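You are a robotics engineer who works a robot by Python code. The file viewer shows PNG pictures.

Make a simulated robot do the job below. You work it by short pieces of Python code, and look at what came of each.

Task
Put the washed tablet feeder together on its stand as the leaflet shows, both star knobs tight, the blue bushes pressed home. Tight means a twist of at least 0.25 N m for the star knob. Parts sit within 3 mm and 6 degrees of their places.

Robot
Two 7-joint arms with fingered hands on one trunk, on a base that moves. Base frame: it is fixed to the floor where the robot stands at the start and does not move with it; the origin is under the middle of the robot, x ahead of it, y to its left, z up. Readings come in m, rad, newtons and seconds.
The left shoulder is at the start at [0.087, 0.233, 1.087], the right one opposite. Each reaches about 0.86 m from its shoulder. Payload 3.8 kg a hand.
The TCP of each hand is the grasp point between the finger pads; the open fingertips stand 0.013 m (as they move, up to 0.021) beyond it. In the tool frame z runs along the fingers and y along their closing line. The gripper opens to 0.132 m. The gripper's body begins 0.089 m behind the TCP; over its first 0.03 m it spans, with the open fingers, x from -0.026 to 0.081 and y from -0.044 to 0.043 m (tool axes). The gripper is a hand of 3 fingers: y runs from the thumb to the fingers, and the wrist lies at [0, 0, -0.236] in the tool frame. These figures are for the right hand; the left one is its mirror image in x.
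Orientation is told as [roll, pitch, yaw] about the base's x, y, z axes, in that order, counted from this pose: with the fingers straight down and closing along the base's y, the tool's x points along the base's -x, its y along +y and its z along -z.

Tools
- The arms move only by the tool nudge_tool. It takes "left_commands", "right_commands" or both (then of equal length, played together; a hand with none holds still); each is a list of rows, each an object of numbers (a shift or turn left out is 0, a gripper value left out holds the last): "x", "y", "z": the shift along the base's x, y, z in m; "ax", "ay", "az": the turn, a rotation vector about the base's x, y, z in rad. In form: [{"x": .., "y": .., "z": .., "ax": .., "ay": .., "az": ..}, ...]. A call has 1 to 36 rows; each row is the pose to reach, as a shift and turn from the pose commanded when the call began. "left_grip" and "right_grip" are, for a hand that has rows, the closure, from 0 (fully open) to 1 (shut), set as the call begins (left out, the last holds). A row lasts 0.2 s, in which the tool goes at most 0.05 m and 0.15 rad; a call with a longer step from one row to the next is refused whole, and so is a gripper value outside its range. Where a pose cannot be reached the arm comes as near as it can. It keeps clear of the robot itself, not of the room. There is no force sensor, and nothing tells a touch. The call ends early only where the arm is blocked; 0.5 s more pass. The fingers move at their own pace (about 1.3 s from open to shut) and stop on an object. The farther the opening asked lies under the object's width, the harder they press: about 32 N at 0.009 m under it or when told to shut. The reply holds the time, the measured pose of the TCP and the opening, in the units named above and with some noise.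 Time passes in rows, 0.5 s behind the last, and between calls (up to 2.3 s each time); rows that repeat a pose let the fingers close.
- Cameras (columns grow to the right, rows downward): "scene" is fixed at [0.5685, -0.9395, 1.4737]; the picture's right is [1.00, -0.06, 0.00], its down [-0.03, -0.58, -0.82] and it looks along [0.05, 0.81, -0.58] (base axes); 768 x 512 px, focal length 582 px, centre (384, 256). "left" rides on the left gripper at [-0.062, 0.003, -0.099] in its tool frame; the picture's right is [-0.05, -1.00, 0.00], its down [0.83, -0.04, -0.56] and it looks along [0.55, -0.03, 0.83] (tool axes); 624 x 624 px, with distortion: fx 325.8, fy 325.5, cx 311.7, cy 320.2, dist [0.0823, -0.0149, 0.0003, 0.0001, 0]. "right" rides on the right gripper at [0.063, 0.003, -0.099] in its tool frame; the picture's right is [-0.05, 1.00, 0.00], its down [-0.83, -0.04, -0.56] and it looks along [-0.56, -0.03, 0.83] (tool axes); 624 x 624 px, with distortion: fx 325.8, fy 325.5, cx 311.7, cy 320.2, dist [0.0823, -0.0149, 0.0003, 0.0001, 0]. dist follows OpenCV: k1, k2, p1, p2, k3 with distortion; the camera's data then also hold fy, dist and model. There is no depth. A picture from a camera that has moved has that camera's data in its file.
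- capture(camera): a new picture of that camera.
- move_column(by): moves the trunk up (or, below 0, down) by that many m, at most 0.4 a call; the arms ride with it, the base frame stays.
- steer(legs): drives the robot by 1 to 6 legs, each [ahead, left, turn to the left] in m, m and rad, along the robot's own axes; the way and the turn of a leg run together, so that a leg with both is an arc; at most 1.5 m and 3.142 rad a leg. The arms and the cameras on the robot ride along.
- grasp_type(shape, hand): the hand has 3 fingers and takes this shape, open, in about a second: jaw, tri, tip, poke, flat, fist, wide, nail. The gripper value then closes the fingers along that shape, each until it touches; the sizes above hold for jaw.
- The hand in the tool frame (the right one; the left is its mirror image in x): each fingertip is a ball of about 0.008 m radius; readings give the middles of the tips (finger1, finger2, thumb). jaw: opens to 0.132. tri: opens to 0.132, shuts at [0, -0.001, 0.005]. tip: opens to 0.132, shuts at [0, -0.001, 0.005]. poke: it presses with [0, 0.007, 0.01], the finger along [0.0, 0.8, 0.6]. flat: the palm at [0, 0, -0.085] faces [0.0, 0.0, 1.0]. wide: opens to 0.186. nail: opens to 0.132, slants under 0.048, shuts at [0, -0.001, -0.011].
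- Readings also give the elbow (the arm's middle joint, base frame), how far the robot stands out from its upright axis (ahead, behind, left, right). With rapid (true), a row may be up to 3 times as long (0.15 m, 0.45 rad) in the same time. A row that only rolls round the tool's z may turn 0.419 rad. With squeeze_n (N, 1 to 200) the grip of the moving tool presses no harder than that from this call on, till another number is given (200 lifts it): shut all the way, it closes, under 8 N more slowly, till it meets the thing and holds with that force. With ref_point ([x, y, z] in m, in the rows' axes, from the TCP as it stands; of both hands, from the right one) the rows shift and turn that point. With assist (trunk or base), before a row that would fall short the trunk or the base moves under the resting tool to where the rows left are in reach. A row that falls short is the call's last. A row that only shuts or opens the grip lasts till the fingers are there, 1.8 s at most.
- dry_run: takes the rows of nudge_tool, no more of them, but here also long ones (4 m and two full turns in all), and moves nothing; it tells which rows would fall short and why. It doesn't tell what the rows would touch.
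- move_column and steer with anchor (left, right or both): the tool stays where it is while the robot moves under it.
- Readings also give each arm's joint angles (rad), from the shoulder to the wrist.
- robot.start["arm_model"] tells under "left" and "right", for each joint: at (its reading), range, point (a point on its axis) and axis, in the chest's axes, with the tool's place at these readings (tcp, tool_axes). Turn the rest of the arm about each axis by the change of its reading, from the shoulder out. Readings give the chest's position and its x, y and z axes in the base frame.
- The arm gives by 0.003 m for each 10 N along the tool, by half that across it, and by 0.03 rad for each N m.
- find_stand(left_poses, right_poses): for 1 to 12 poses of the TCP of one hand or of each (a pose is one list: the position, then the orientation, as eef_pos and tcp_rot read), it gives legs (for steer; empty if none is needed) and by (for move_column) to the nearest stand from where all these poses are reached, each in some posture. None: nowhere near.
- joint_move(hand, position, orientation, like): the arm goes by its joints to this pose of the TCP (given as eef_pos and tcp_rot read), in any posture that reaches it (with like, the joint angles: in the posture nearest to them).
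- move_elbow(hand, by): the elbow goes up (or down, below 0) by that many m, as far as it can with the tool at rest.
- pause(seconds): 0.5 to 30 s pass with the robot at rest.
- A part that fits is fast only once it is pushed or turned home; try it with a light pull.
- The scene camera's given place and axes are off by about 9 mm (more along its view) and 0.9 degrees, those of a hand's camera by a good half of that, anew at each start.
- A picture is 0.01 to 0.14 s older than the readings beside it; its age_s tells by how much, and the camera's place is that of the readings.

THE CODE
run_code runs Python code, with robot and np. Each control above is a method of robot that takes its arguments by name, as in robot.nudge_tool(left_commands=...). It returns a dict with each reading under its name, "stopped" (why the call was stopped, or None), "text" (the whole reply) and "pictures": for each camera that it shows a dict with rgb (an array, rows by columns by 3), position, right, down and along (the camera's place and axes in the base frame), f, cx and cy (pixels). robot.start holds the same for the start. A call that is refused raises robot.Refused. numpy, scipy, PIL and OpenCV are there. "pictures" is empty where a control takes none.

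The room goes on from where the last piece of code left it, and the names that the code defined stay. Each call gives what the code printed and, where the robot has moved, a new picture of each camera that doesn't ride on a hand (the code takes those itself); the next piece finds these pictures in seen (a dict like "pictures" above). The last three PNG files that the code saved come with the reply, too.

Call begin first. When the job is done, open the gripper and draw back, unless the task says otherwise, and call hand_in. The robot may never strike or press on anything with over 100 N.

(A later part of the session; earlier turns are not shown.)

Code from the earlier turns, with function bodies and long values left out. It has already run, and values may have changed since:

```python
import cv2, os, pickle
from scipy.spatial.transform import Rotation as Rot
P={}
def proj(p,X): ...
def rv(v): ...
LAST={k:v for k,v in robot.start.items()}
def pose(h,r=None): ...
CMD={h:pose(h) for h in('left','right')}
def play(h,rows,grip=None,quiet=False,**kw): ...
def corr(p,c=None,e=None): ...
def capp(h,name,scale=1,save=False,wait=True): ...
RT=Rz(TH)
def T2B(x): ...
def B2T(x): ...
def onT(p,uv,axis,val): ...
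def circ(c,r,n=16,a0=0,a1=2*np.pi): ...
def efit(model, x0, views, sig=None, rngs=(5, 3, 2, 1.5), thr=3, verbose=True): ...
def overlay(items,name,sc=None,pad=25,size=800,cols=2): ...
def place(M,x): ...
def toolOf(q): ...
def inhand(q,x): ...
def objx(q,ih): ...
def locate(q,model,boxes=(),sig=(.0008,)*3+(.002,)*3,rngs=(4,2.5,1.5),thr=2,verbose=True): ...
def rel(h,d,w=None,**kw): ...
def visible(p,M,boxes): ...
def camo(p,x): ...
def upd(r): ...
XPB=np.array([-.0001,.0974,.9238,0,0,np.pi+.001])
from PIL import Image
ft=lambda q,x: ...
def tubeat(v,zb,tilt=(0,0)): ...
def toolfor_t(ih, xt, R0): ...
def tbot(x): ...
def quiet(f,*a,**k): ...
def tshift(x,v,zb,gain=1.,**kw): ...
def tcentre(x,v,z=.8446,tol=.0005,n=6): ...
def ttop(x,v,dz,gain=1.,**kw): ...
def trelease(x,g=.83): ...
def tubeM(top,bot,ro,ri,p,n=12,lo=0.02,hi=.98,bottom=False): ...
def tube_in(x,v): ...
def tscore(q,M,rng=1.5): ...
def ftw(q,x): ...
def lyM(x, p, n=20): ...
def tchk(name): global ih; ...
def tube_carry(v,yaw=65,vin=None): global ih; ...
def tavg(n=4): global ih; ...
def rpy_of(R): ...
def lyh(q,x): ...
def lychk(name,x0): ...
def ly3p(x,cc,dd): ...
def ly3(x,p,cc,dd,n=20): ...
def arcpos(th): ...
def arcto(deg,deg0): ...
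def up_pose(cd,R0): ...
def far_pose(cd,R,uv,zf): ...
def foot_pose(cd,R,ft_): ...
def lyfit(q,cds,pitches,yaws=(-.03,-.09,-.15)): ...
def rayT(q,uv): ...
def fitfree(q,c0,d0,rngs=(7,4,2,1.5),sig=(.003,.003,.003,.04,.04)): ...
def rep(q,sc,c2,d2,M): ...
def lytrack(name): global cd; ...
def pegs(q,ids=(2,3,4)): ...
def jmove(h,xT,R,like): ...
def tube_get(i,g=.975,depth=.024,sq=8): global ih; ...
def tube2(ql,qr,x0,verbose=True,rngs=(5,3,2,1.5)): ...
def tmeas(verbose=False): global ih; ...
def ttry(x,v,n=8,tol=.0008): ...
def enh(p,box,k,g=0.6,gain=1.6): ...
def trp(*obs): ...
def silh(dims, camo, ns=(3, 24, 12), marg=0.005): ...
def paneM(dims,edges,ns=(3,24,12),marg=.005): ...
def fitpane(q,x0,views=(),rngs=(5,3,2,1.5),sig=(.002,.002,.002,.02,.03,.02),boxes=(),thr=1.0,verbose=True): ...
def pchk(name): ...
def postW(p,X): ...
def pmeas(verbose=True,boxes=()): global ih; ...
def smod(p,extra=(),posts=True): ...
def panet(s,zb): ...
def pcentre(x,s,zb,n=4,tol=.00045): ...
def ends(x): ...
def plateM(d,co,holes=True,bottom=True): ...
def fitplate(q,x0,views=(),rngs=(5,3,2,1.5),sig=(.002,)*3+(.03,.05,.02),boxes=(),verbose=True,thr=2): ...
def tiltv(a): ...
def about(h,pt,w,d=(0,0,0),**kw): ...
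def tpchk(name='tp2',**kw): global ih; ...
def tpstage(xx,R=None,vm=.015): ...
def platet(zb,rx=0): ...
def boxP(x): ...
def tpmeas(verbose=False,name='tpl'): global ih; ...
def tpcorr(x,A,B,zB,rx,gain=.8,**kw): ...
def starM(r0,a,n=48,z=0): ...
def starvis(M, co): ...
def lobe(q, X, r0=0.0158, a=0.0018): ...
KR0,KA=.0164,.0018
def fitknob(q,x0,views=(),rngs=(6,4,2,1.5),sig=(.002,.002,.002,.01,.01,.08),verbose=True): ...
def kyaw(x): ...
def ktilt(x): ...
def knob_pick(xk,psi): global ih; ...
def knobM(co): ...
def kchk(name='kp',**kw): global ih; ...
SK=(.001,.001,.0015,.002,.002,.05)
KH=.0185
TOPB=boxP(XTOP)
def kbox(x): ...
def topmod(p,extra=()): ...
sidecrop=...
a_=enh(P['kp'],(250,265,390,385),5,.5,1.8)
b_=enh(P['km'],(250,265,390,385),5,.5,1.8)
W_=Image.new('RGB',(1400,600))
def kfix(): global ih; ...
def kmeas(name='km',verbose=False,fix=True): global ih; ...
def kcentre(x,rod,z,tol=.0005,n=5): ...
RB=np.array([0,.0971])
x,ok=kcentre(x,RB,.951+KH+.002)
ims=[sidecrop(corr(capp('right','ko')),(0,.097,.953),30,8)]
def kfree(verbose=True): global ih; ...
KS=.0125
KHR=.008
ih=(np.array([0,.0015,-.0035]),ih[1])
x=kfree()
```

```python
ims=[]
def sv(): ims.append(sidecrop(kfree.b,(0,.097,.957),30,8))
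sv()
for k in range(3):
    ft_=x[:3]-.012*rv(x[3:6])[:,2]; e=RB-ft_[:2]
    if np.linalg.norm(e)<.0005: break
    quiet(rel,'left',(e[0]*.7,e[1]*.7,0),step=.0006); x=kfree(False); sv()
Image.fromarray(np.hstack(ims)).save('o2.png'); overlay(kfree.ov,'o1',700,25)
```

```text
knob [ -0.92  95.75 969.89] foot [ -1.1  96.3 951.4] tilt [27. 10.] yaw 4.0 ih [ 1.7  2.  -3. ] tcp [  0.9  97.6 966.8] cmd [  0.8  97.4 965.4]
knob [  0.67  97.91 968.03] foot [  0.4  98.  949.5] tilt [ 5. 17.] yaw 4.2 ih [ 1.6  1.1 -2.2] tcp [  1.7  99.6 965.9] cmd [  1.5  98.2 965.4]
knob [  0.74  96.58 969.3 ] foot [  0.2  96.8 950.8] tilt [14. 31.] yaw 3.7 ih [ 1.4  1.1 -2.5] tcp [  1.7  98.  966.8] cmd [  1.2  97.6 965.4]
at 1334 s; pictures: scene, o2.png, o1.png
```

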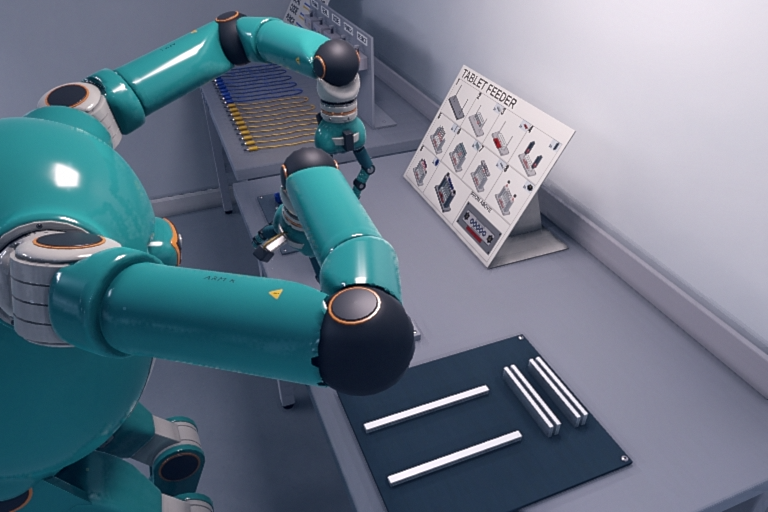

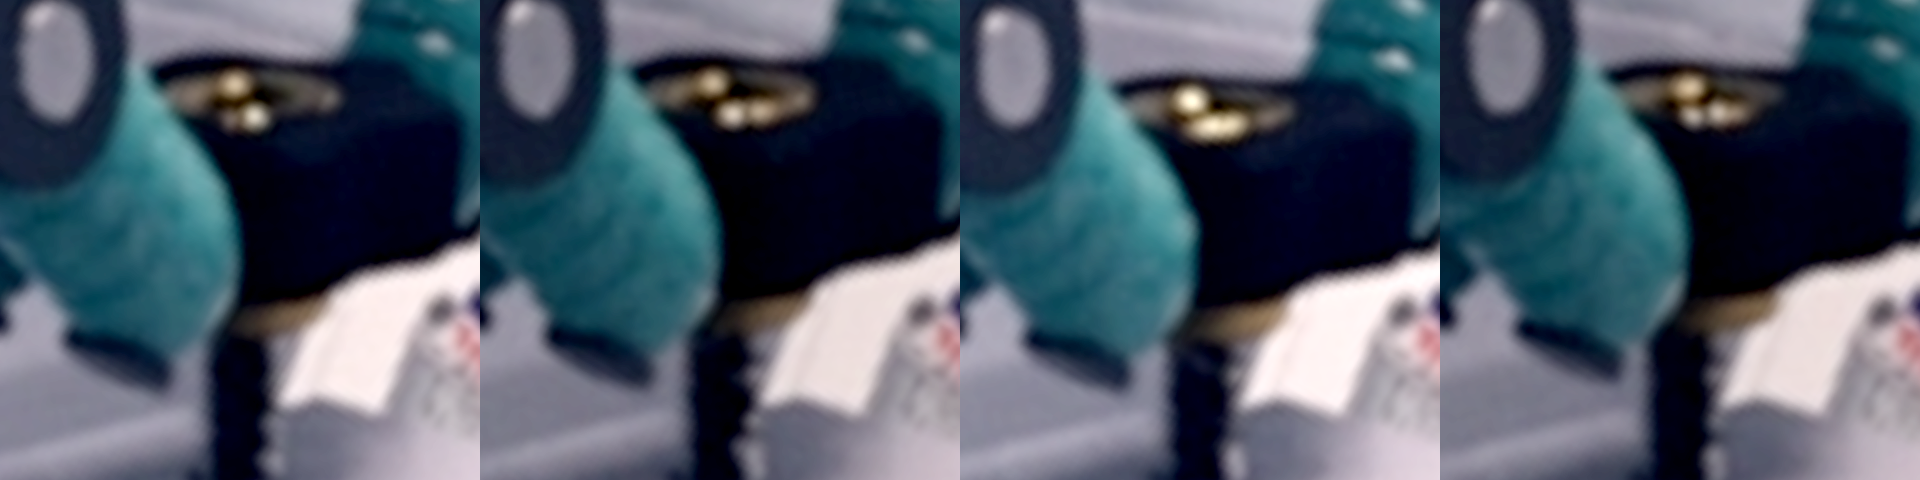

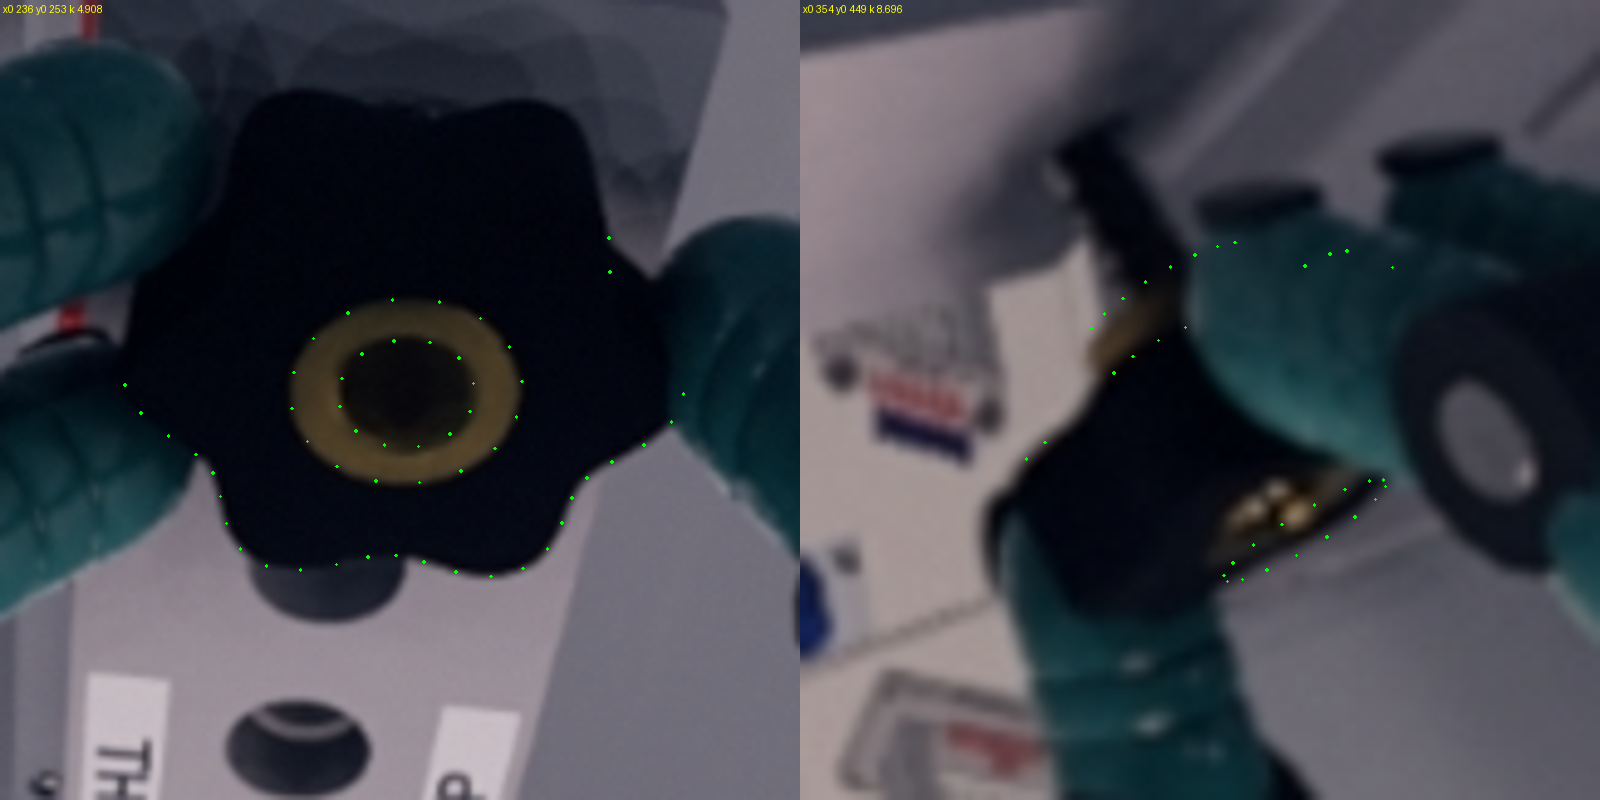

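```python
import inspect
from PIL import Image
x=kfree(False)
b=kfree.b
im=sidecrop(b,(0,0.0971,0.953),hw=50,k=9)
Image.fromarray(im).save('side.png')
Image.fromarray(kchk.q['rgb']).resize((936,936),Image.BICUBIC).save('leftv.png')
Image.fromarray(b['rgb']).resize((936,936),Image.BICUBIC).save('rightv.png')
print(KH,KS,KR0,KA,KHR)
for k,v in LAST.items():
    if 'turn' in k: print(k,v)
```

```text
knob [  0.75  96.57 969.27] foot [  0.2  96.8 950.8] tilt [14. 30.] yaw 3.7 ih [ 1.4  1.1 -2.5] tcp [  1.7  98.  966.8] cmd [  1.2  97.6 965.4]
0.0185 0.0125 0.0164 0.0018 0.008
left joints allow a turn about the tool's z of [4.363, -1.745]
right joints allow a turn about the tool's z of [3.665, -2.443]
at 1336 s; pictures: scene, side.png, leftv.png, rightv.png
```

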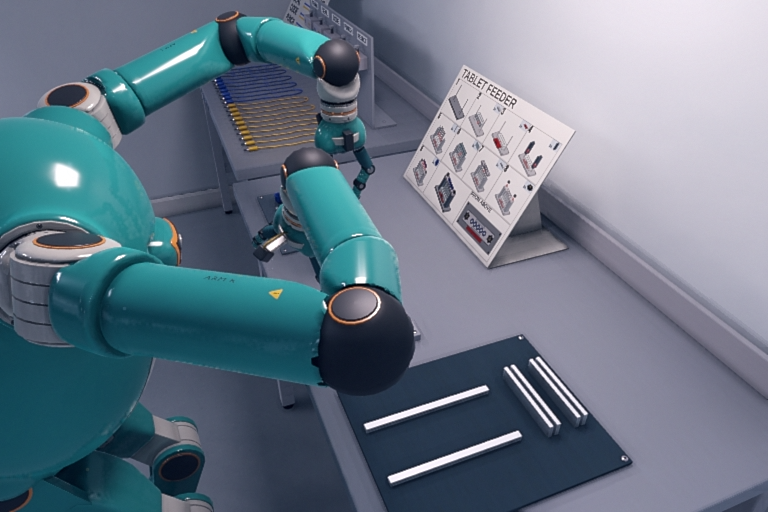

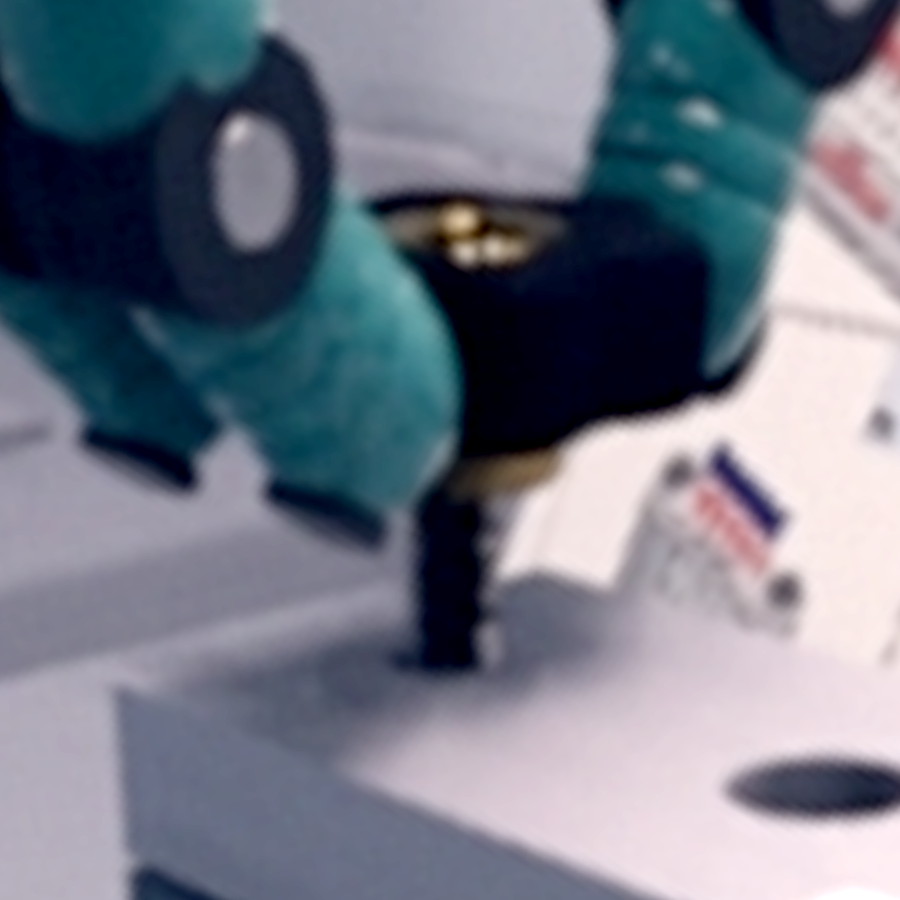

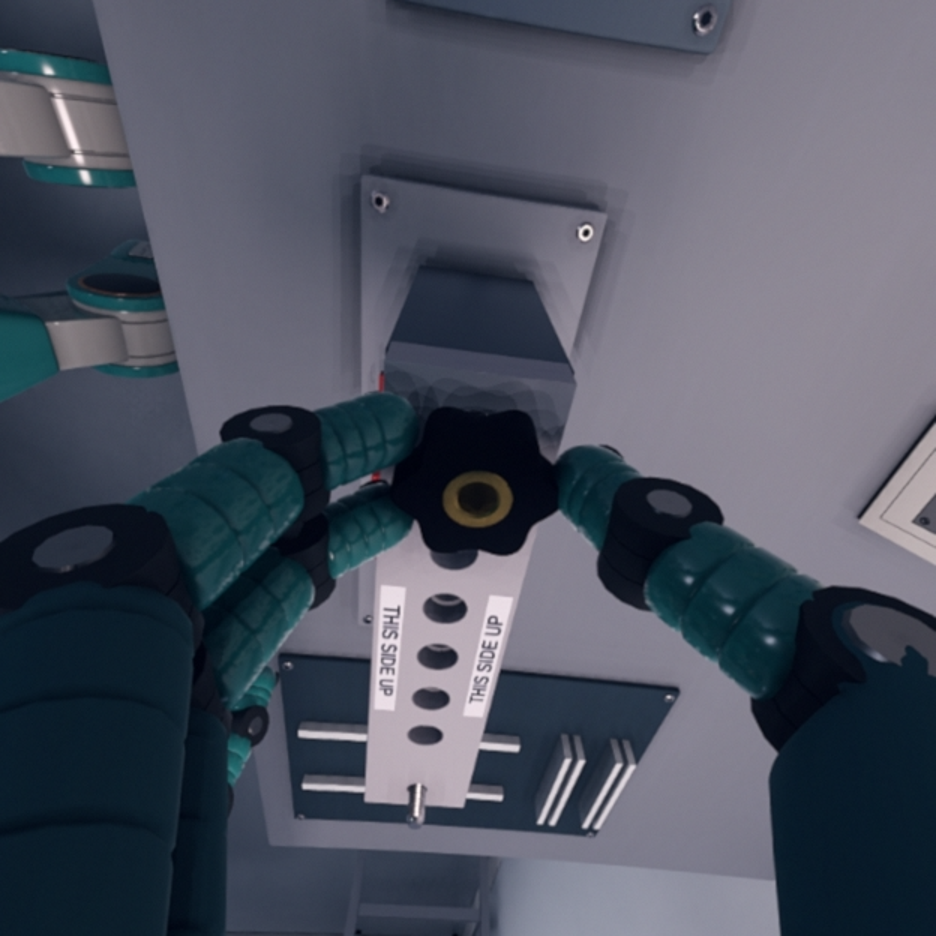

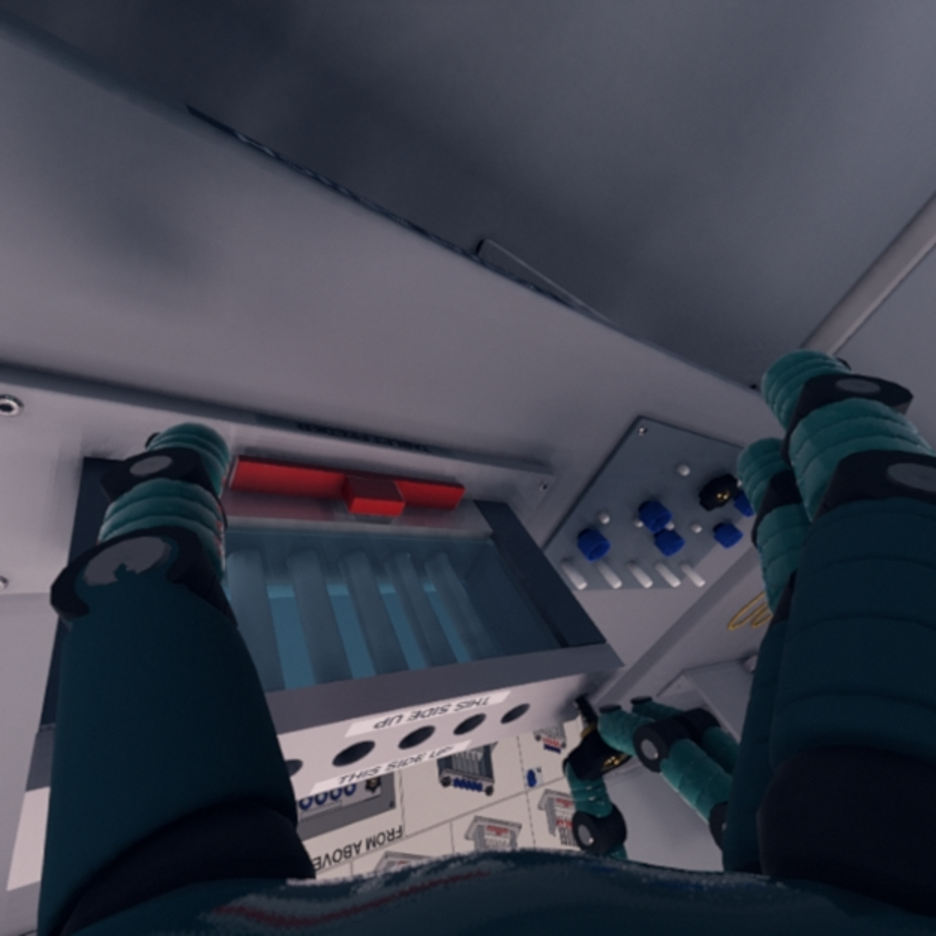

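```python
def cropM(q,pt,hw=40,k=9):
    u0=proj(q,T2B(pt)[None])[0]; u1=proj(q,T2B(np.array(pt)+[0,0,.01])[None])[0]; ang=np.degrees(np.arctan2(*(u1-u0)[::-1]))+90
    M=cv2.getRotationMatrix2D((float(u0[0]),float(u0[1])),ang,k); M[:,2]+=hw*k-u0
    return M
def drawT(im,M,q,pts,col=(0,255,0),r=2):
    uv=proj(q,np.array([T2B(p) for p in pts])); c=uv@M[:,:2].T+M[:,2]
    for p in c: cv2.circle(im,(int(round(p[0])),int(round(p[1]))),r,col,-1)
    return c
def ring(c,r,n=36): 
    a=np.linspace(0,2*np.pi,n,endpoint=False); return np.c_[c[0]+r*np.cos(a),c[1]+r*np.sin(a),c[2]+0*a]
a=kmeas.a
pt=(0,0.0971,0.953)
M=cropM(b,pt,50,9); im=sidecrop(b,pt,50,9).copy()
drawT(im,M,b,ring((0,.0971,.9376),.004,16)); drawT(im,M,b,ring((0,.0971,.951),.004,16))
print(drawT(im,M,b,[(0,.0971,z) for z in np.arange(.9376,.975,.002)],(255,0,0))[[0,-1]])
print(B2T(b['position']),B2T(a['position']))
Mi=cv2.invertAffineTransform(M); uvb=Mi@np.array([475,232,1.]); print(uvb)
uva=np.array([478.5,498.5])/1.5-.5+1/3
for z in (.965,.966,.967,.968,.969):
    p=onT(a,uva,2,z); print(np.round(p*1000,1), drawT(im,M,b,[p],(0,255,255),3))
Image.fromarray(im).save('side.png')
```

```text
[[450.0452 662.0135]
 [450.0267 131.3716]]
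[-0.1734 -0.1123  1.0121] [-0.0091  0.1572  1.0529]
[408.5075 507.42  ]
[  1.4  93.8 965. ] [[490.8318 272.8395]]
[  1.3  94.5 966. ] [[483.7577 256.0376]]
[  1.1  95.3 967. ] [[476.6608 239.1749]]
[  1.  96. 968.] [[469.5412 222.2511]]
[  0.9  96.7 969. ] [[462.3986 205.2657]]
at 1336 s; pictures: side.png
```

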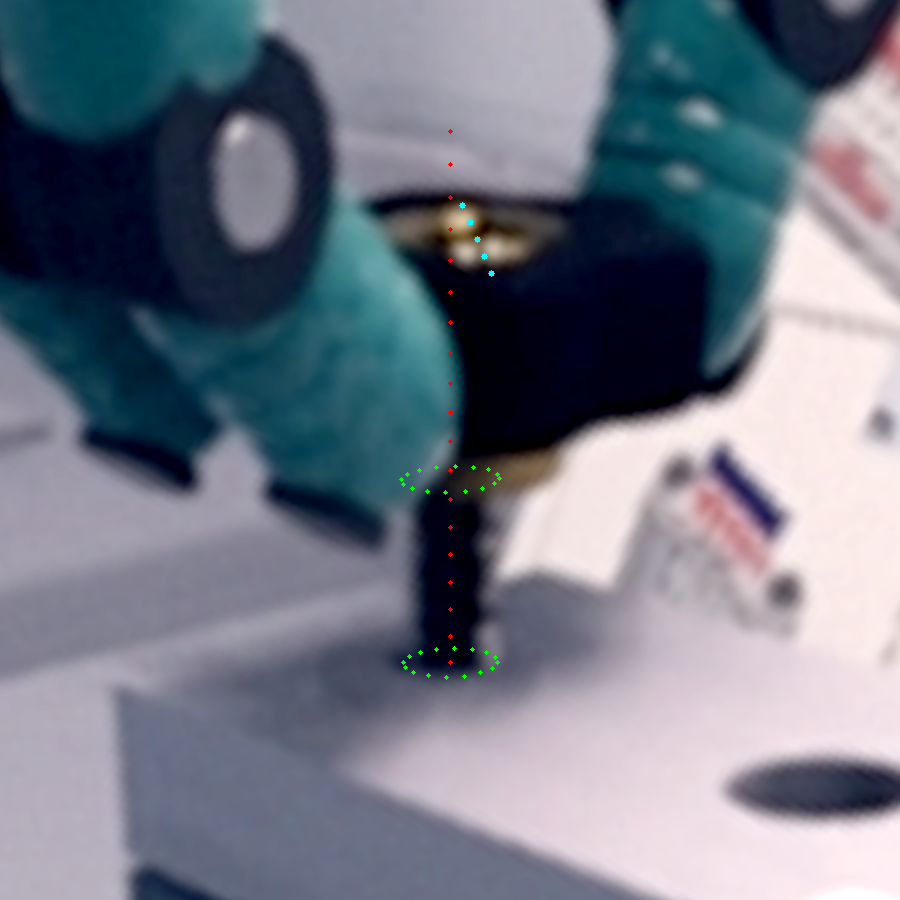

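```python
def ringc(q,x0,verbose=False):
    # centre of brass ring in a top view by colour -> pixel
    u0=proj(q,T2B(x0)[None])[0]; r=22; i0,j0=int(u0[1])-r,int(u0[0])-r
    c=q['rgb'][i0:i0+2*r+1,j0:j0+2*r+1].astype(float); s=c[...,0]-c[...,2]
    S=cv2.resize(s,None,fx=4,fy=4,interpolation=cv2.INTER_CUBIC); th=np.percentile(S,93)*.5
    m=(S>th).astype(np.uint8); cs,_=cv2.findContours(m,cv2.RETR_EXTERNAL,cv2.CHAIN_APPROX_NONE); cn=max(cs,key=cv2.contourArea)
    cn=cv2.convexHull(cn); cn=cn[:,0,:].astype(float); uv=(cn+.5)/4-.5+[j0,i0]
    return uv
def ring_on(q,uv,z):
    Pt=np.array([onT(q,u,2,z) for u in uv])[:,:2]
    A=np.c_[2*Pt,np.ones(len(Pt))]; s=np.linalg.lstsq(A,(Pt**2).sum(1),rcond=None)[0]; r=np.sqrt(s[2]+s[0]**2+s[1]**2)
    return s[:2],r
uv=ringc(a,(0.001,0.0956,0.9674))
for z in (.966,.9674,.969): print(z,[np.round(np.array(t)*1000,2) for t in ring_on(a,uv,z)])
def kviews(x0,rod=None):
    r=robot.pause(seconds=.5); upd(r); q=corr(capp('left','km')); qo=corr(capp('right','ko')); xx=np.r_[x0,0,0,0]
    a=locate(q,lambda p: topmod(p,[kbox(xx)]),sig=(.001,)*3+(.002,)*3,rngs=(5,3,2,1.5),verbose=False)
    b=locate(qo,lambda p: np.vstack([topmod(p,[kbox(xx)]),visible(p,postW(p,XPB),[TOPB])]),sig=(.001,)*3+(.003,)*3,rngs=(5,3,2,1.5),verbose=False)
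    return a,b
def kshow(a,b,x0,rod,name='side.png'):
    uv=ringc(a,x0); pt=(rod[0],rod[1],.953); M=cropM(b,pt,50,9); im=sidecrop(b,pt,50,9).copy()
    drawT(im,M,b,[(rod[0],rod[1],z) for z in np.arange(.9376,.975,.002)],(255,0,0))
    for z in np.arange(x0[2]-.002,x0[2]+.0021,.001):
        c,r=ring_on(a,uv,z); print(round(z*1000,1),np.round(c*1000,2),round(r*1000,2),np.round(drawT(im,M,b,[np.r_[c,z]],(0,255,255),3)[0]))
    Image.fromarray(im).save(name); print('tcp',np.round(B2T(toolOf(a)[0])*1000,1),'cmd',np.round(B2T(CMD['left'][0])*1000,1))
quiet(rel,'left',(0,0,.002),step=.002)
quiet(rel,'left',(-.0007,.0014,0),step=.002)
a,b=kviews((0.0003,.097,.9675)); kshow(a,b,(0.0003,.097,.9675),RB)
```

```text
0.966 [array([ 1.16, 93.88]), np.float64(7.38)]
0.9674 [array([ 1. , 94.9]), np.float64(7.26)]
0.969 [array([ 0.81, 96.07]), np.float64(7.13)]
965.5 [ 0.25 94.01] 7.51 [478. 267.]
966.5 [ 0.13 94.73] 7.42 [471. 250.]
967.5 [ 0.01 95.46] 7.34 [464. 233.]
968.5 [-0.1  96.19] 7.25 [457. 216.]
969.5 [-0.22 96.92] 7.16 [449. 199.]
tcp [  0.8  98.9 967.3] cmd [  0.5  99.  967.4]
at 1338 s; pictures: scene, side.png
```

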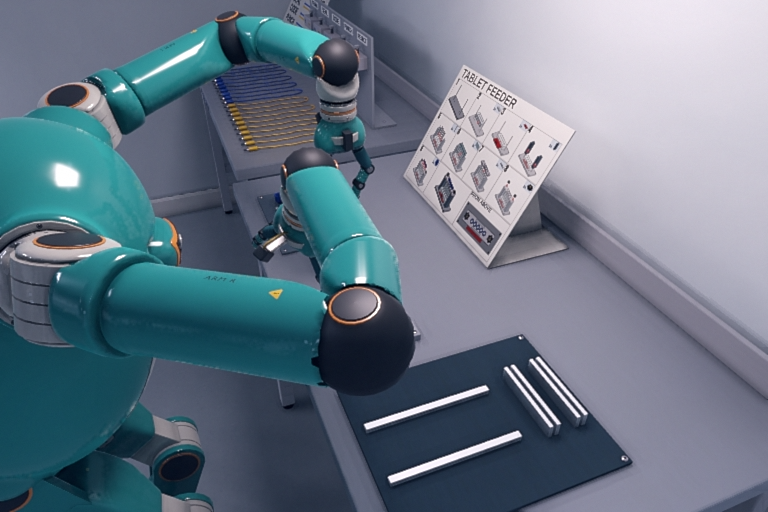

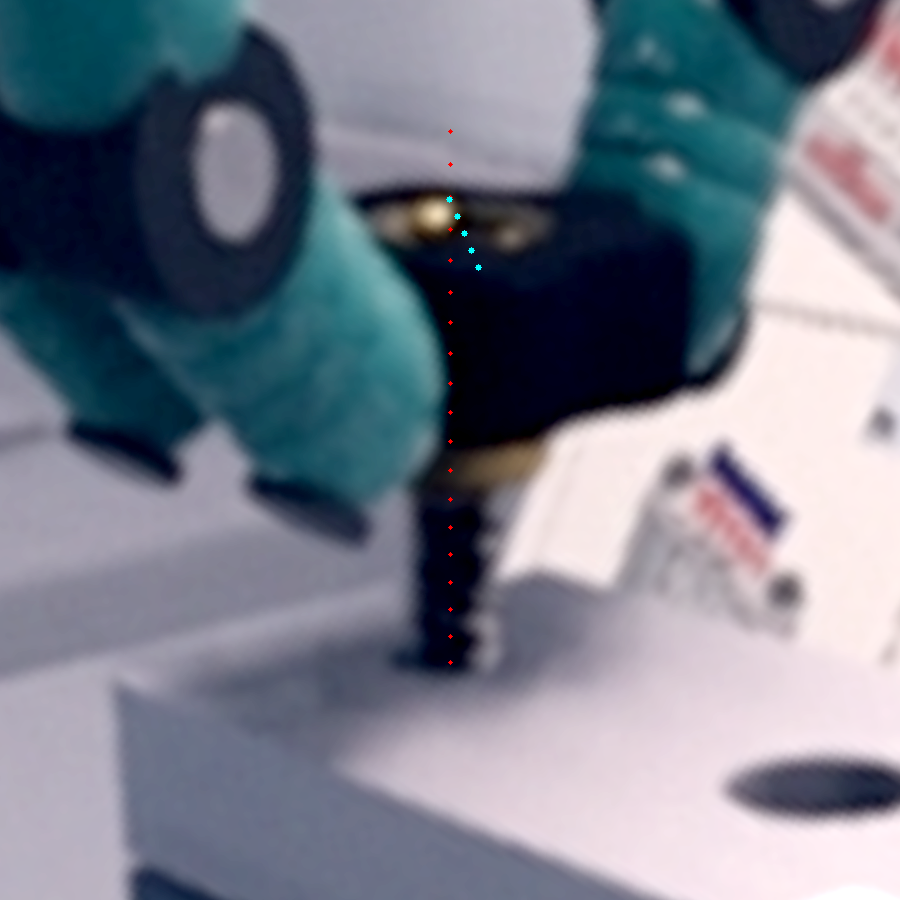

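```python
quiet(rel,'left',(0,.0008,0),step=.002)
quiet(rel,'left',(0,0,-.0035),step=.001)
a,b=kviews((0.0003,.097,.9665)); kshow(a,b,(0.0003,.097,.9665),RB); print(LAST['left_finger_gap'])
```

```text
964.5 [ 0.56 95.96] 7.38 [465. 278.]
965.5 [ 0.44 96.69] 7.29 [458. 262.]
966.5 [ 0.33 97.41] 7.21 [451. 245.]
967.5 [ 0.21 98.14] 7.12 [444. 228.]
968.5 [ 0.09 98.87] 7.04 [436. 211.]
tcp [  1.3  99.8 964.9] cmd [  0.5  99.8 963.9]
0.0295
at 1342 s; pictures: scene, side.png
```

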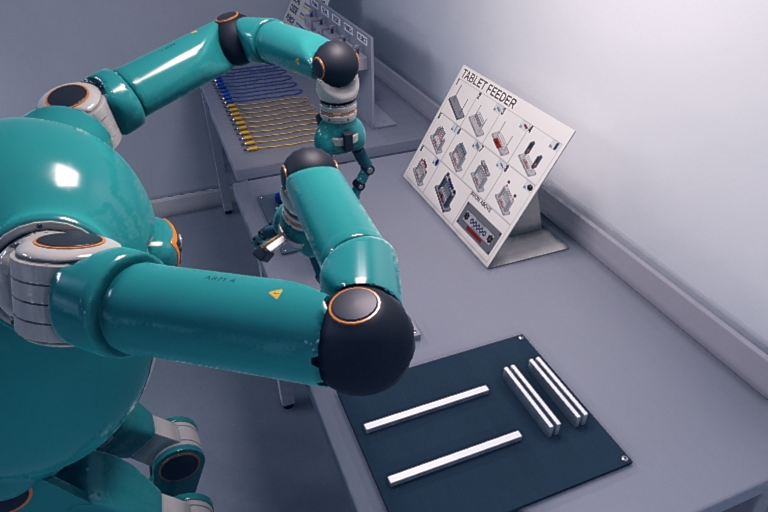

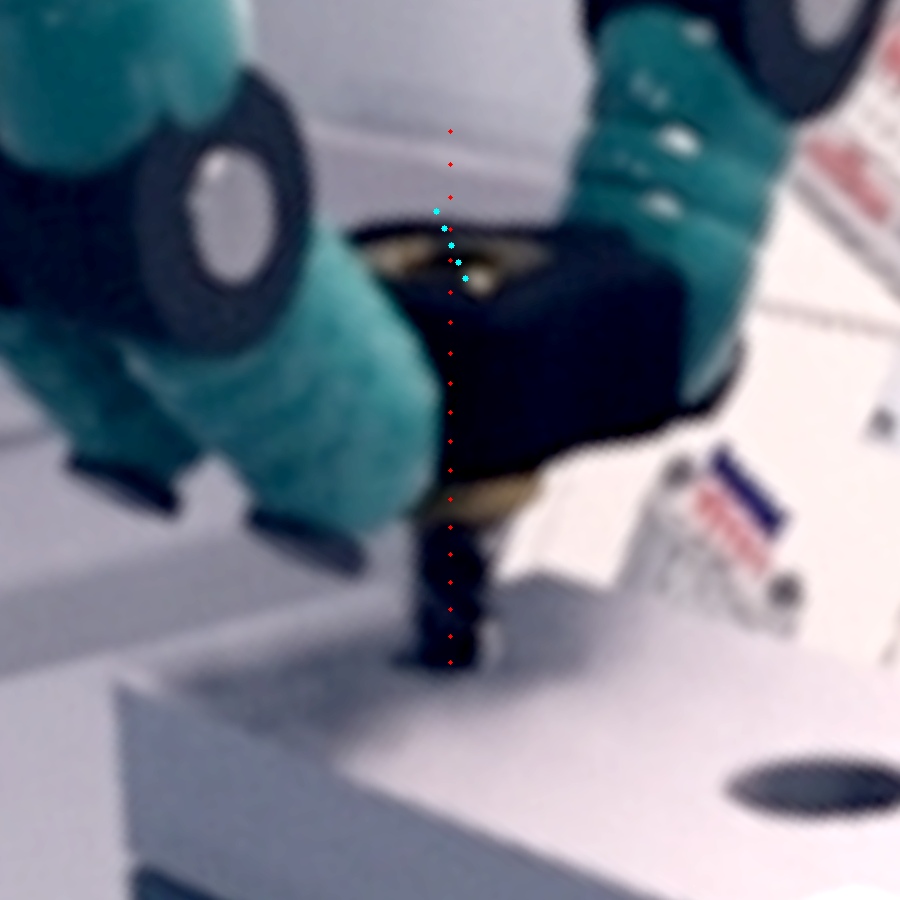

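```python
quiet(rel,'left',(0,0,-.002),step=.001)
a,b=kviews((0.0003,.097,.9645)); kshow(a,b,(0.0003,.097,.9645),RB); print(LAST['left_finger_gap'])
```

```text
962.5 [ 1.46 95.92] 7.39 [474. 308.]
963.5 [ 1.34 96.65] 7.3 [467. 291.]
964.5 [ 1.22 97.38] 7.22 [460. 274.]
965.5 [ 1.11 98.11] 7.13 [453. 258.]
966.5 [ 0.99 98.84] 7.04 [446. 241.]
tcp [  2.2  99.5 962.6] cmd [  0.5  99.8 961.9]
0.0296
at 1344 s; pictures: scene, side.png
```

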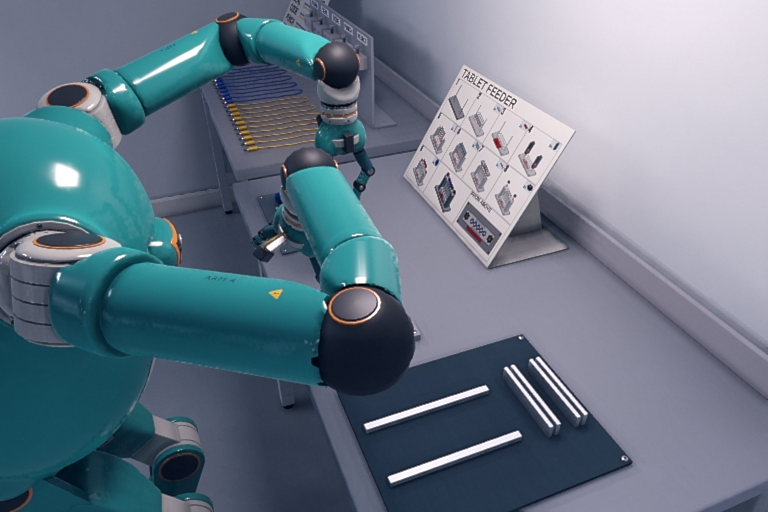

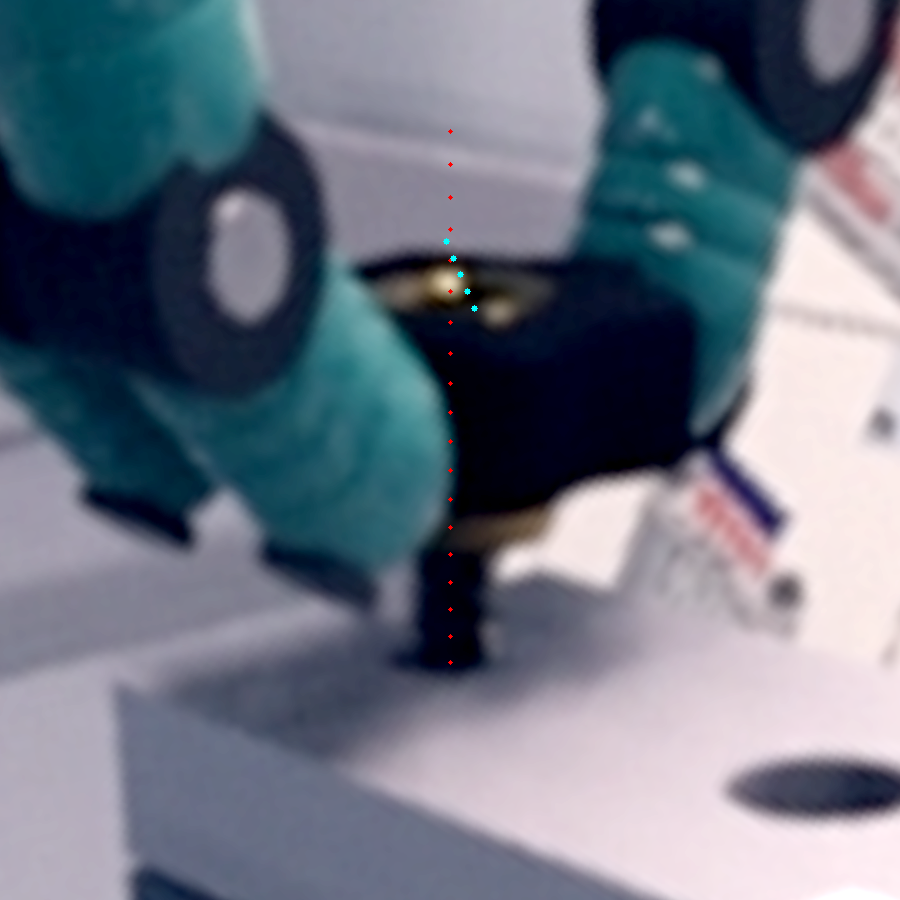

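```python
quiet(rel,'left',(-.0008,0,-.002),step=.001)
a,b=kviews((0.0003,.097,.9615)); kshow(a,b,(0.0003,.097,.9615),RB); print(LAST['left_finger_gap'])
```

```text
959.5 [ 0.29 95.97] 7.37 [462. 356.]
960.5 [ 0.17 96.7 ] 7.29 [455. 339.]
961.5 [ 0.05 97.42] 7.2 [448. 323.]
962.5 [-0.06 98.15] 7.12 [441. 307.]
963.5 [-0.18 98.88] 7.03 [434. 290.]
tcp [  1.   99.9 959.8] cmd [ -0.3  99.8 959.9]
0.0296
at 1347 s; pictures: scene, side.png
```

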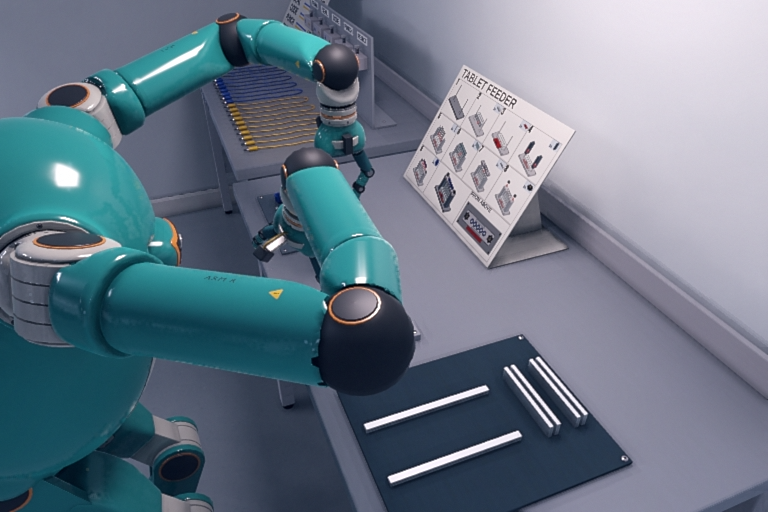

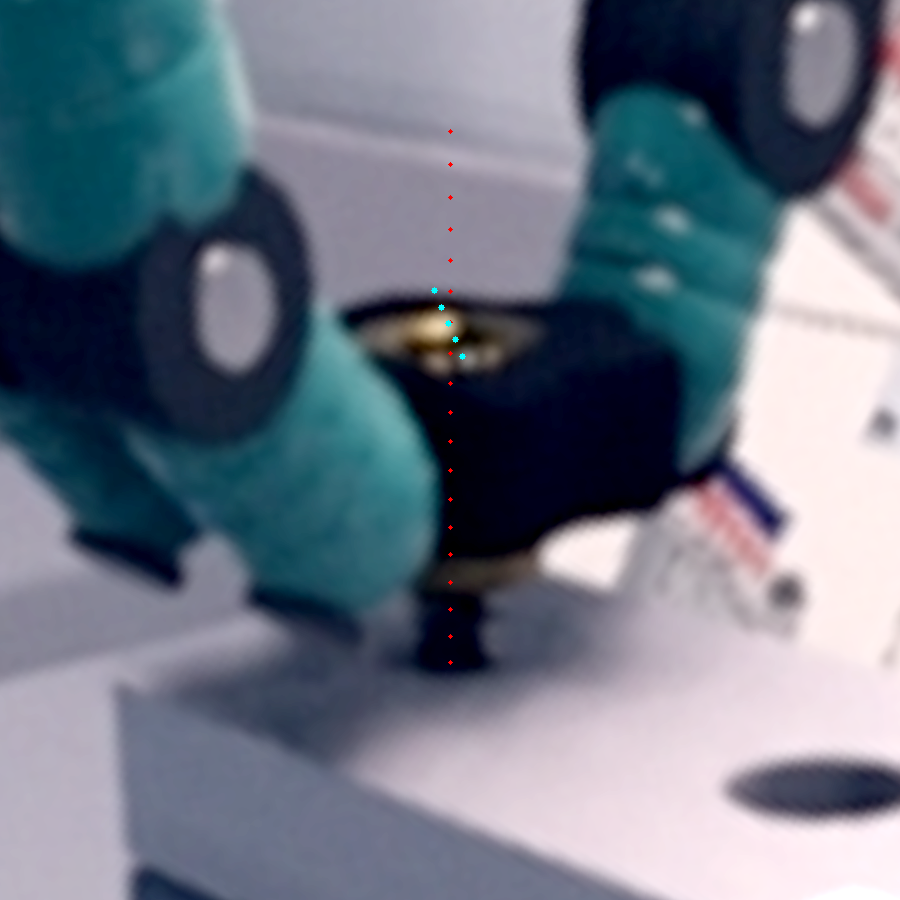

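```python
quiet(rel,'left',(0,0,-.002),step=.001)
a,b=kviews((0.0003,.097,.9595)); kshow(a,b,(0.0003,.097,.9595),RB); print(LAST['left_finger_gap'],LAST['left_fingertips'])
```

```text
957.5 [ 0.76 95.52] 7.42 [470. 386.]
958.5 [ 0.64 96.26] 7.33 [463. 369.]
959.5 [ 0.53 96.99] 7.24 [456. 353.]
960.5 [ 0.41 97.73] 7.16 [449. 337.]
961.5 [ 0.29 98.46] 7.07 [442. 320.]
tcp [  1.5 100.1 958.1] cmd [ -0.3  99.8 957.9]
0.0301 [[-0.0125, 0.021, 0.0052], [0.0119, 0.0236, 0.005], [0.0002, -0.0235, 0.0045]]
at 1349 s; pictures: scene, side.png
```

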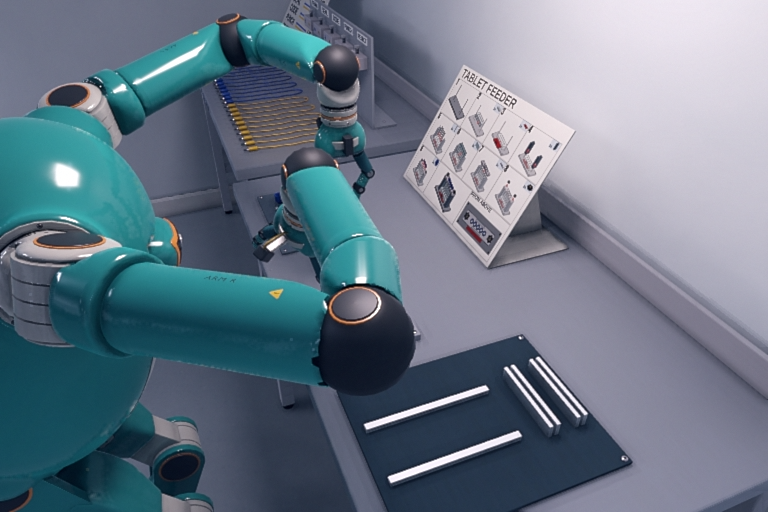

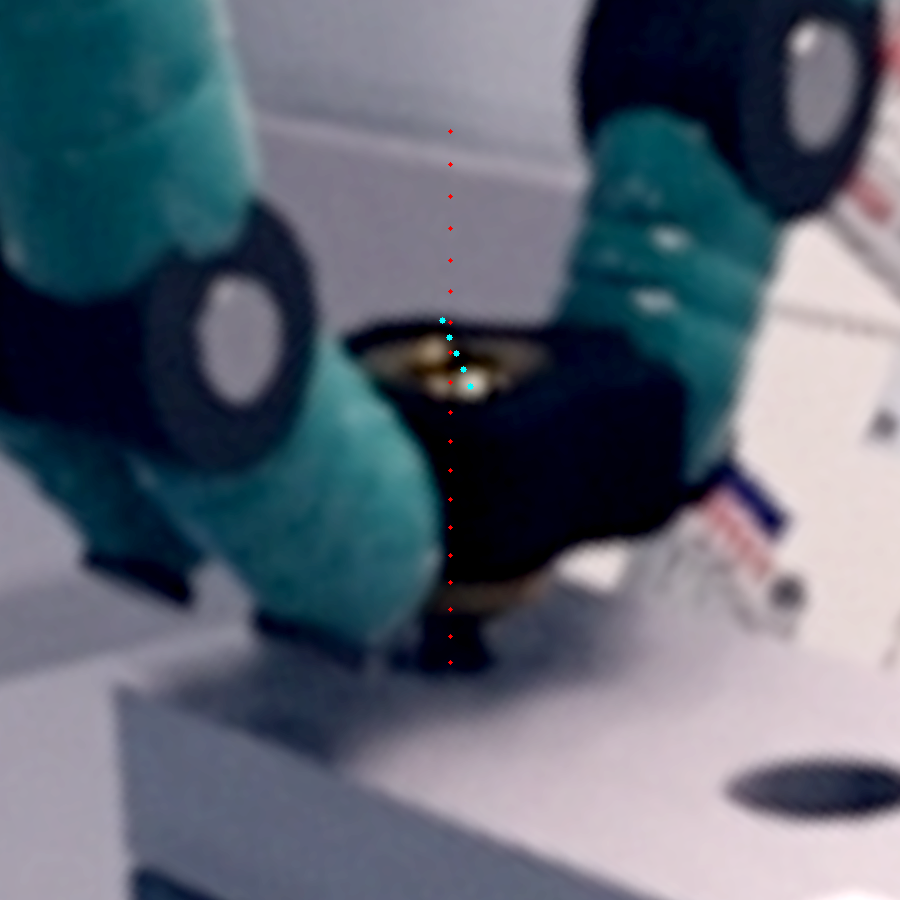

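```python
quiet(rel,'left',(0,0,-.002),step=.001)
a,b=kviews((0.0003,.097,.9575)); kshow(a,b,(0.0003,.097,.9575),RB); print(LAST['left_finger_gap'],LAST['left_fingertips'])
```

```text
955.5 [ 1.03 93.99] 7.56 [485. 418.]
956.5 [ 0.92 94.73] 7.48 [478. 402.]
957.5 [ 0.8  95.46] 7.39 [471. 385.]
958.5 [ 0.68 96.2 ] 7.31 [464. 369.]
959.5 [ 0.56 96.94] 7.22 [457. 353.]
tcp [  1.5 100.  957.8] cmd [ -0.3  99.8 955.9]
0.0301 [[-0.0125, 0.021, 0.0052], [0.0119, 0.0236, 0.005], [0.0002, -0.0235, 0.0045]]
at 1352 s; pictures: scene, side.png
```

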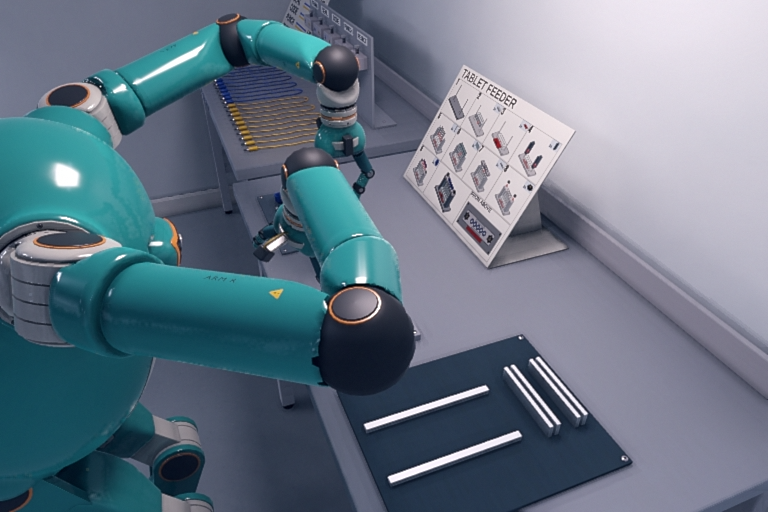

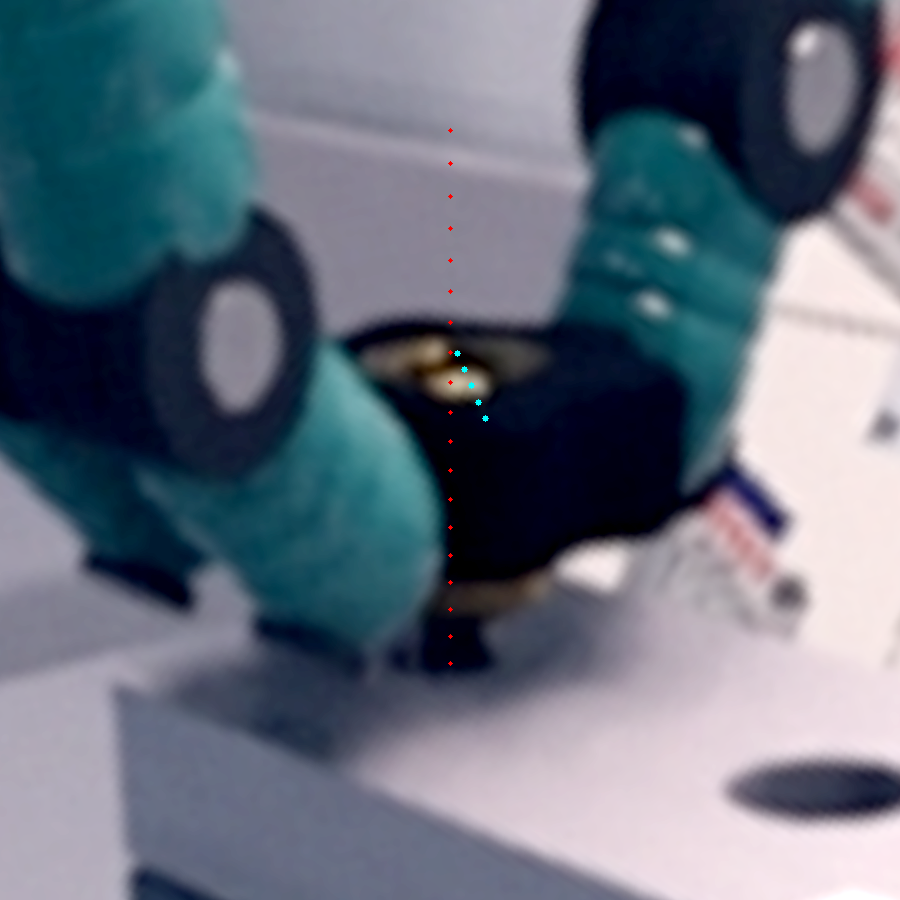

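```python
def psi_of(R):
    y=(RT.T@R)[:,1]; return np.degrees(np.arctan2(y[1],y[0]))-90
def turn(c,deg,dz=0,step=.12,h='left',**kw):
    p0=B2T(CMD[h][0]); R0=CMD[h][1]; n=max(1,int(np.ceil(abs(np.radians(deg))/step))); c=np.r_[c[0],c[1],p0[2]]; rows=[]
    for i in range(1,n+1):
        Rw=rv([0,0,np.radians(deg)*i/n]); rows.append((T2B(c+Rw@(p0-c)+[0,0,dz*i/n]),RT@Rw@RT.T@R0))
    r=play(h,rows,quiet=True,**kw); stat(h); return r
def stat(h='left'):
    p,R=pose(h); e=RT.T@Rot.from_matrix(R@CMD[h][1].T).as_rotvec()
    print('cmd',np.round(B2T(CMD[h][0])*1000,1),'psi',round(psi_of(CMD[h][1]),1),'err',np.round((B2T(p)-B2T(CMD[h][0]))*1000,1),np.round(e*1000),'gap',LAST[h+'_finger_gap'],'roll',LAST[h+" joints allow a turn about the tool's z of"])
stat()
CB=np.array([-.0006,.0969])
turn(CB,-90,dz=-.0003)
upd(robot.pause(seconds=.5)); stat()
qo=corr(capp('right','ko')); q=corr(capp('left','km'))
Image.fromarray(sidecrop(qo,(0,.0971,.953),50,9)).save('side.png'); Image.fromarray(q['rgb']).resize((936,936),Image.BICUBIC).save('leftv.png')
```

```text
cmd [ -0.3  99.8 955.9] psi -265.2 err [ 1.5 -0.4  1.7] [2. 1. 0.] gap 0.0301 roll [4.363, -1.571]
cmd [  2.3  96.6 955.6] psi 4.8 err [1.1 0.3 1.7] [ 2. -2.  2.] gap 0.03 roll [2.793, -3.142]
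cmd [  2.3  96.6 955.6] psi 4.8 err [1.1 0.3 1.7] [ 2. -4.  1.] gap 0.03 roll [2.793, -3.142]
at 1356 s; pictures: scene, side.png, leftv.png
```

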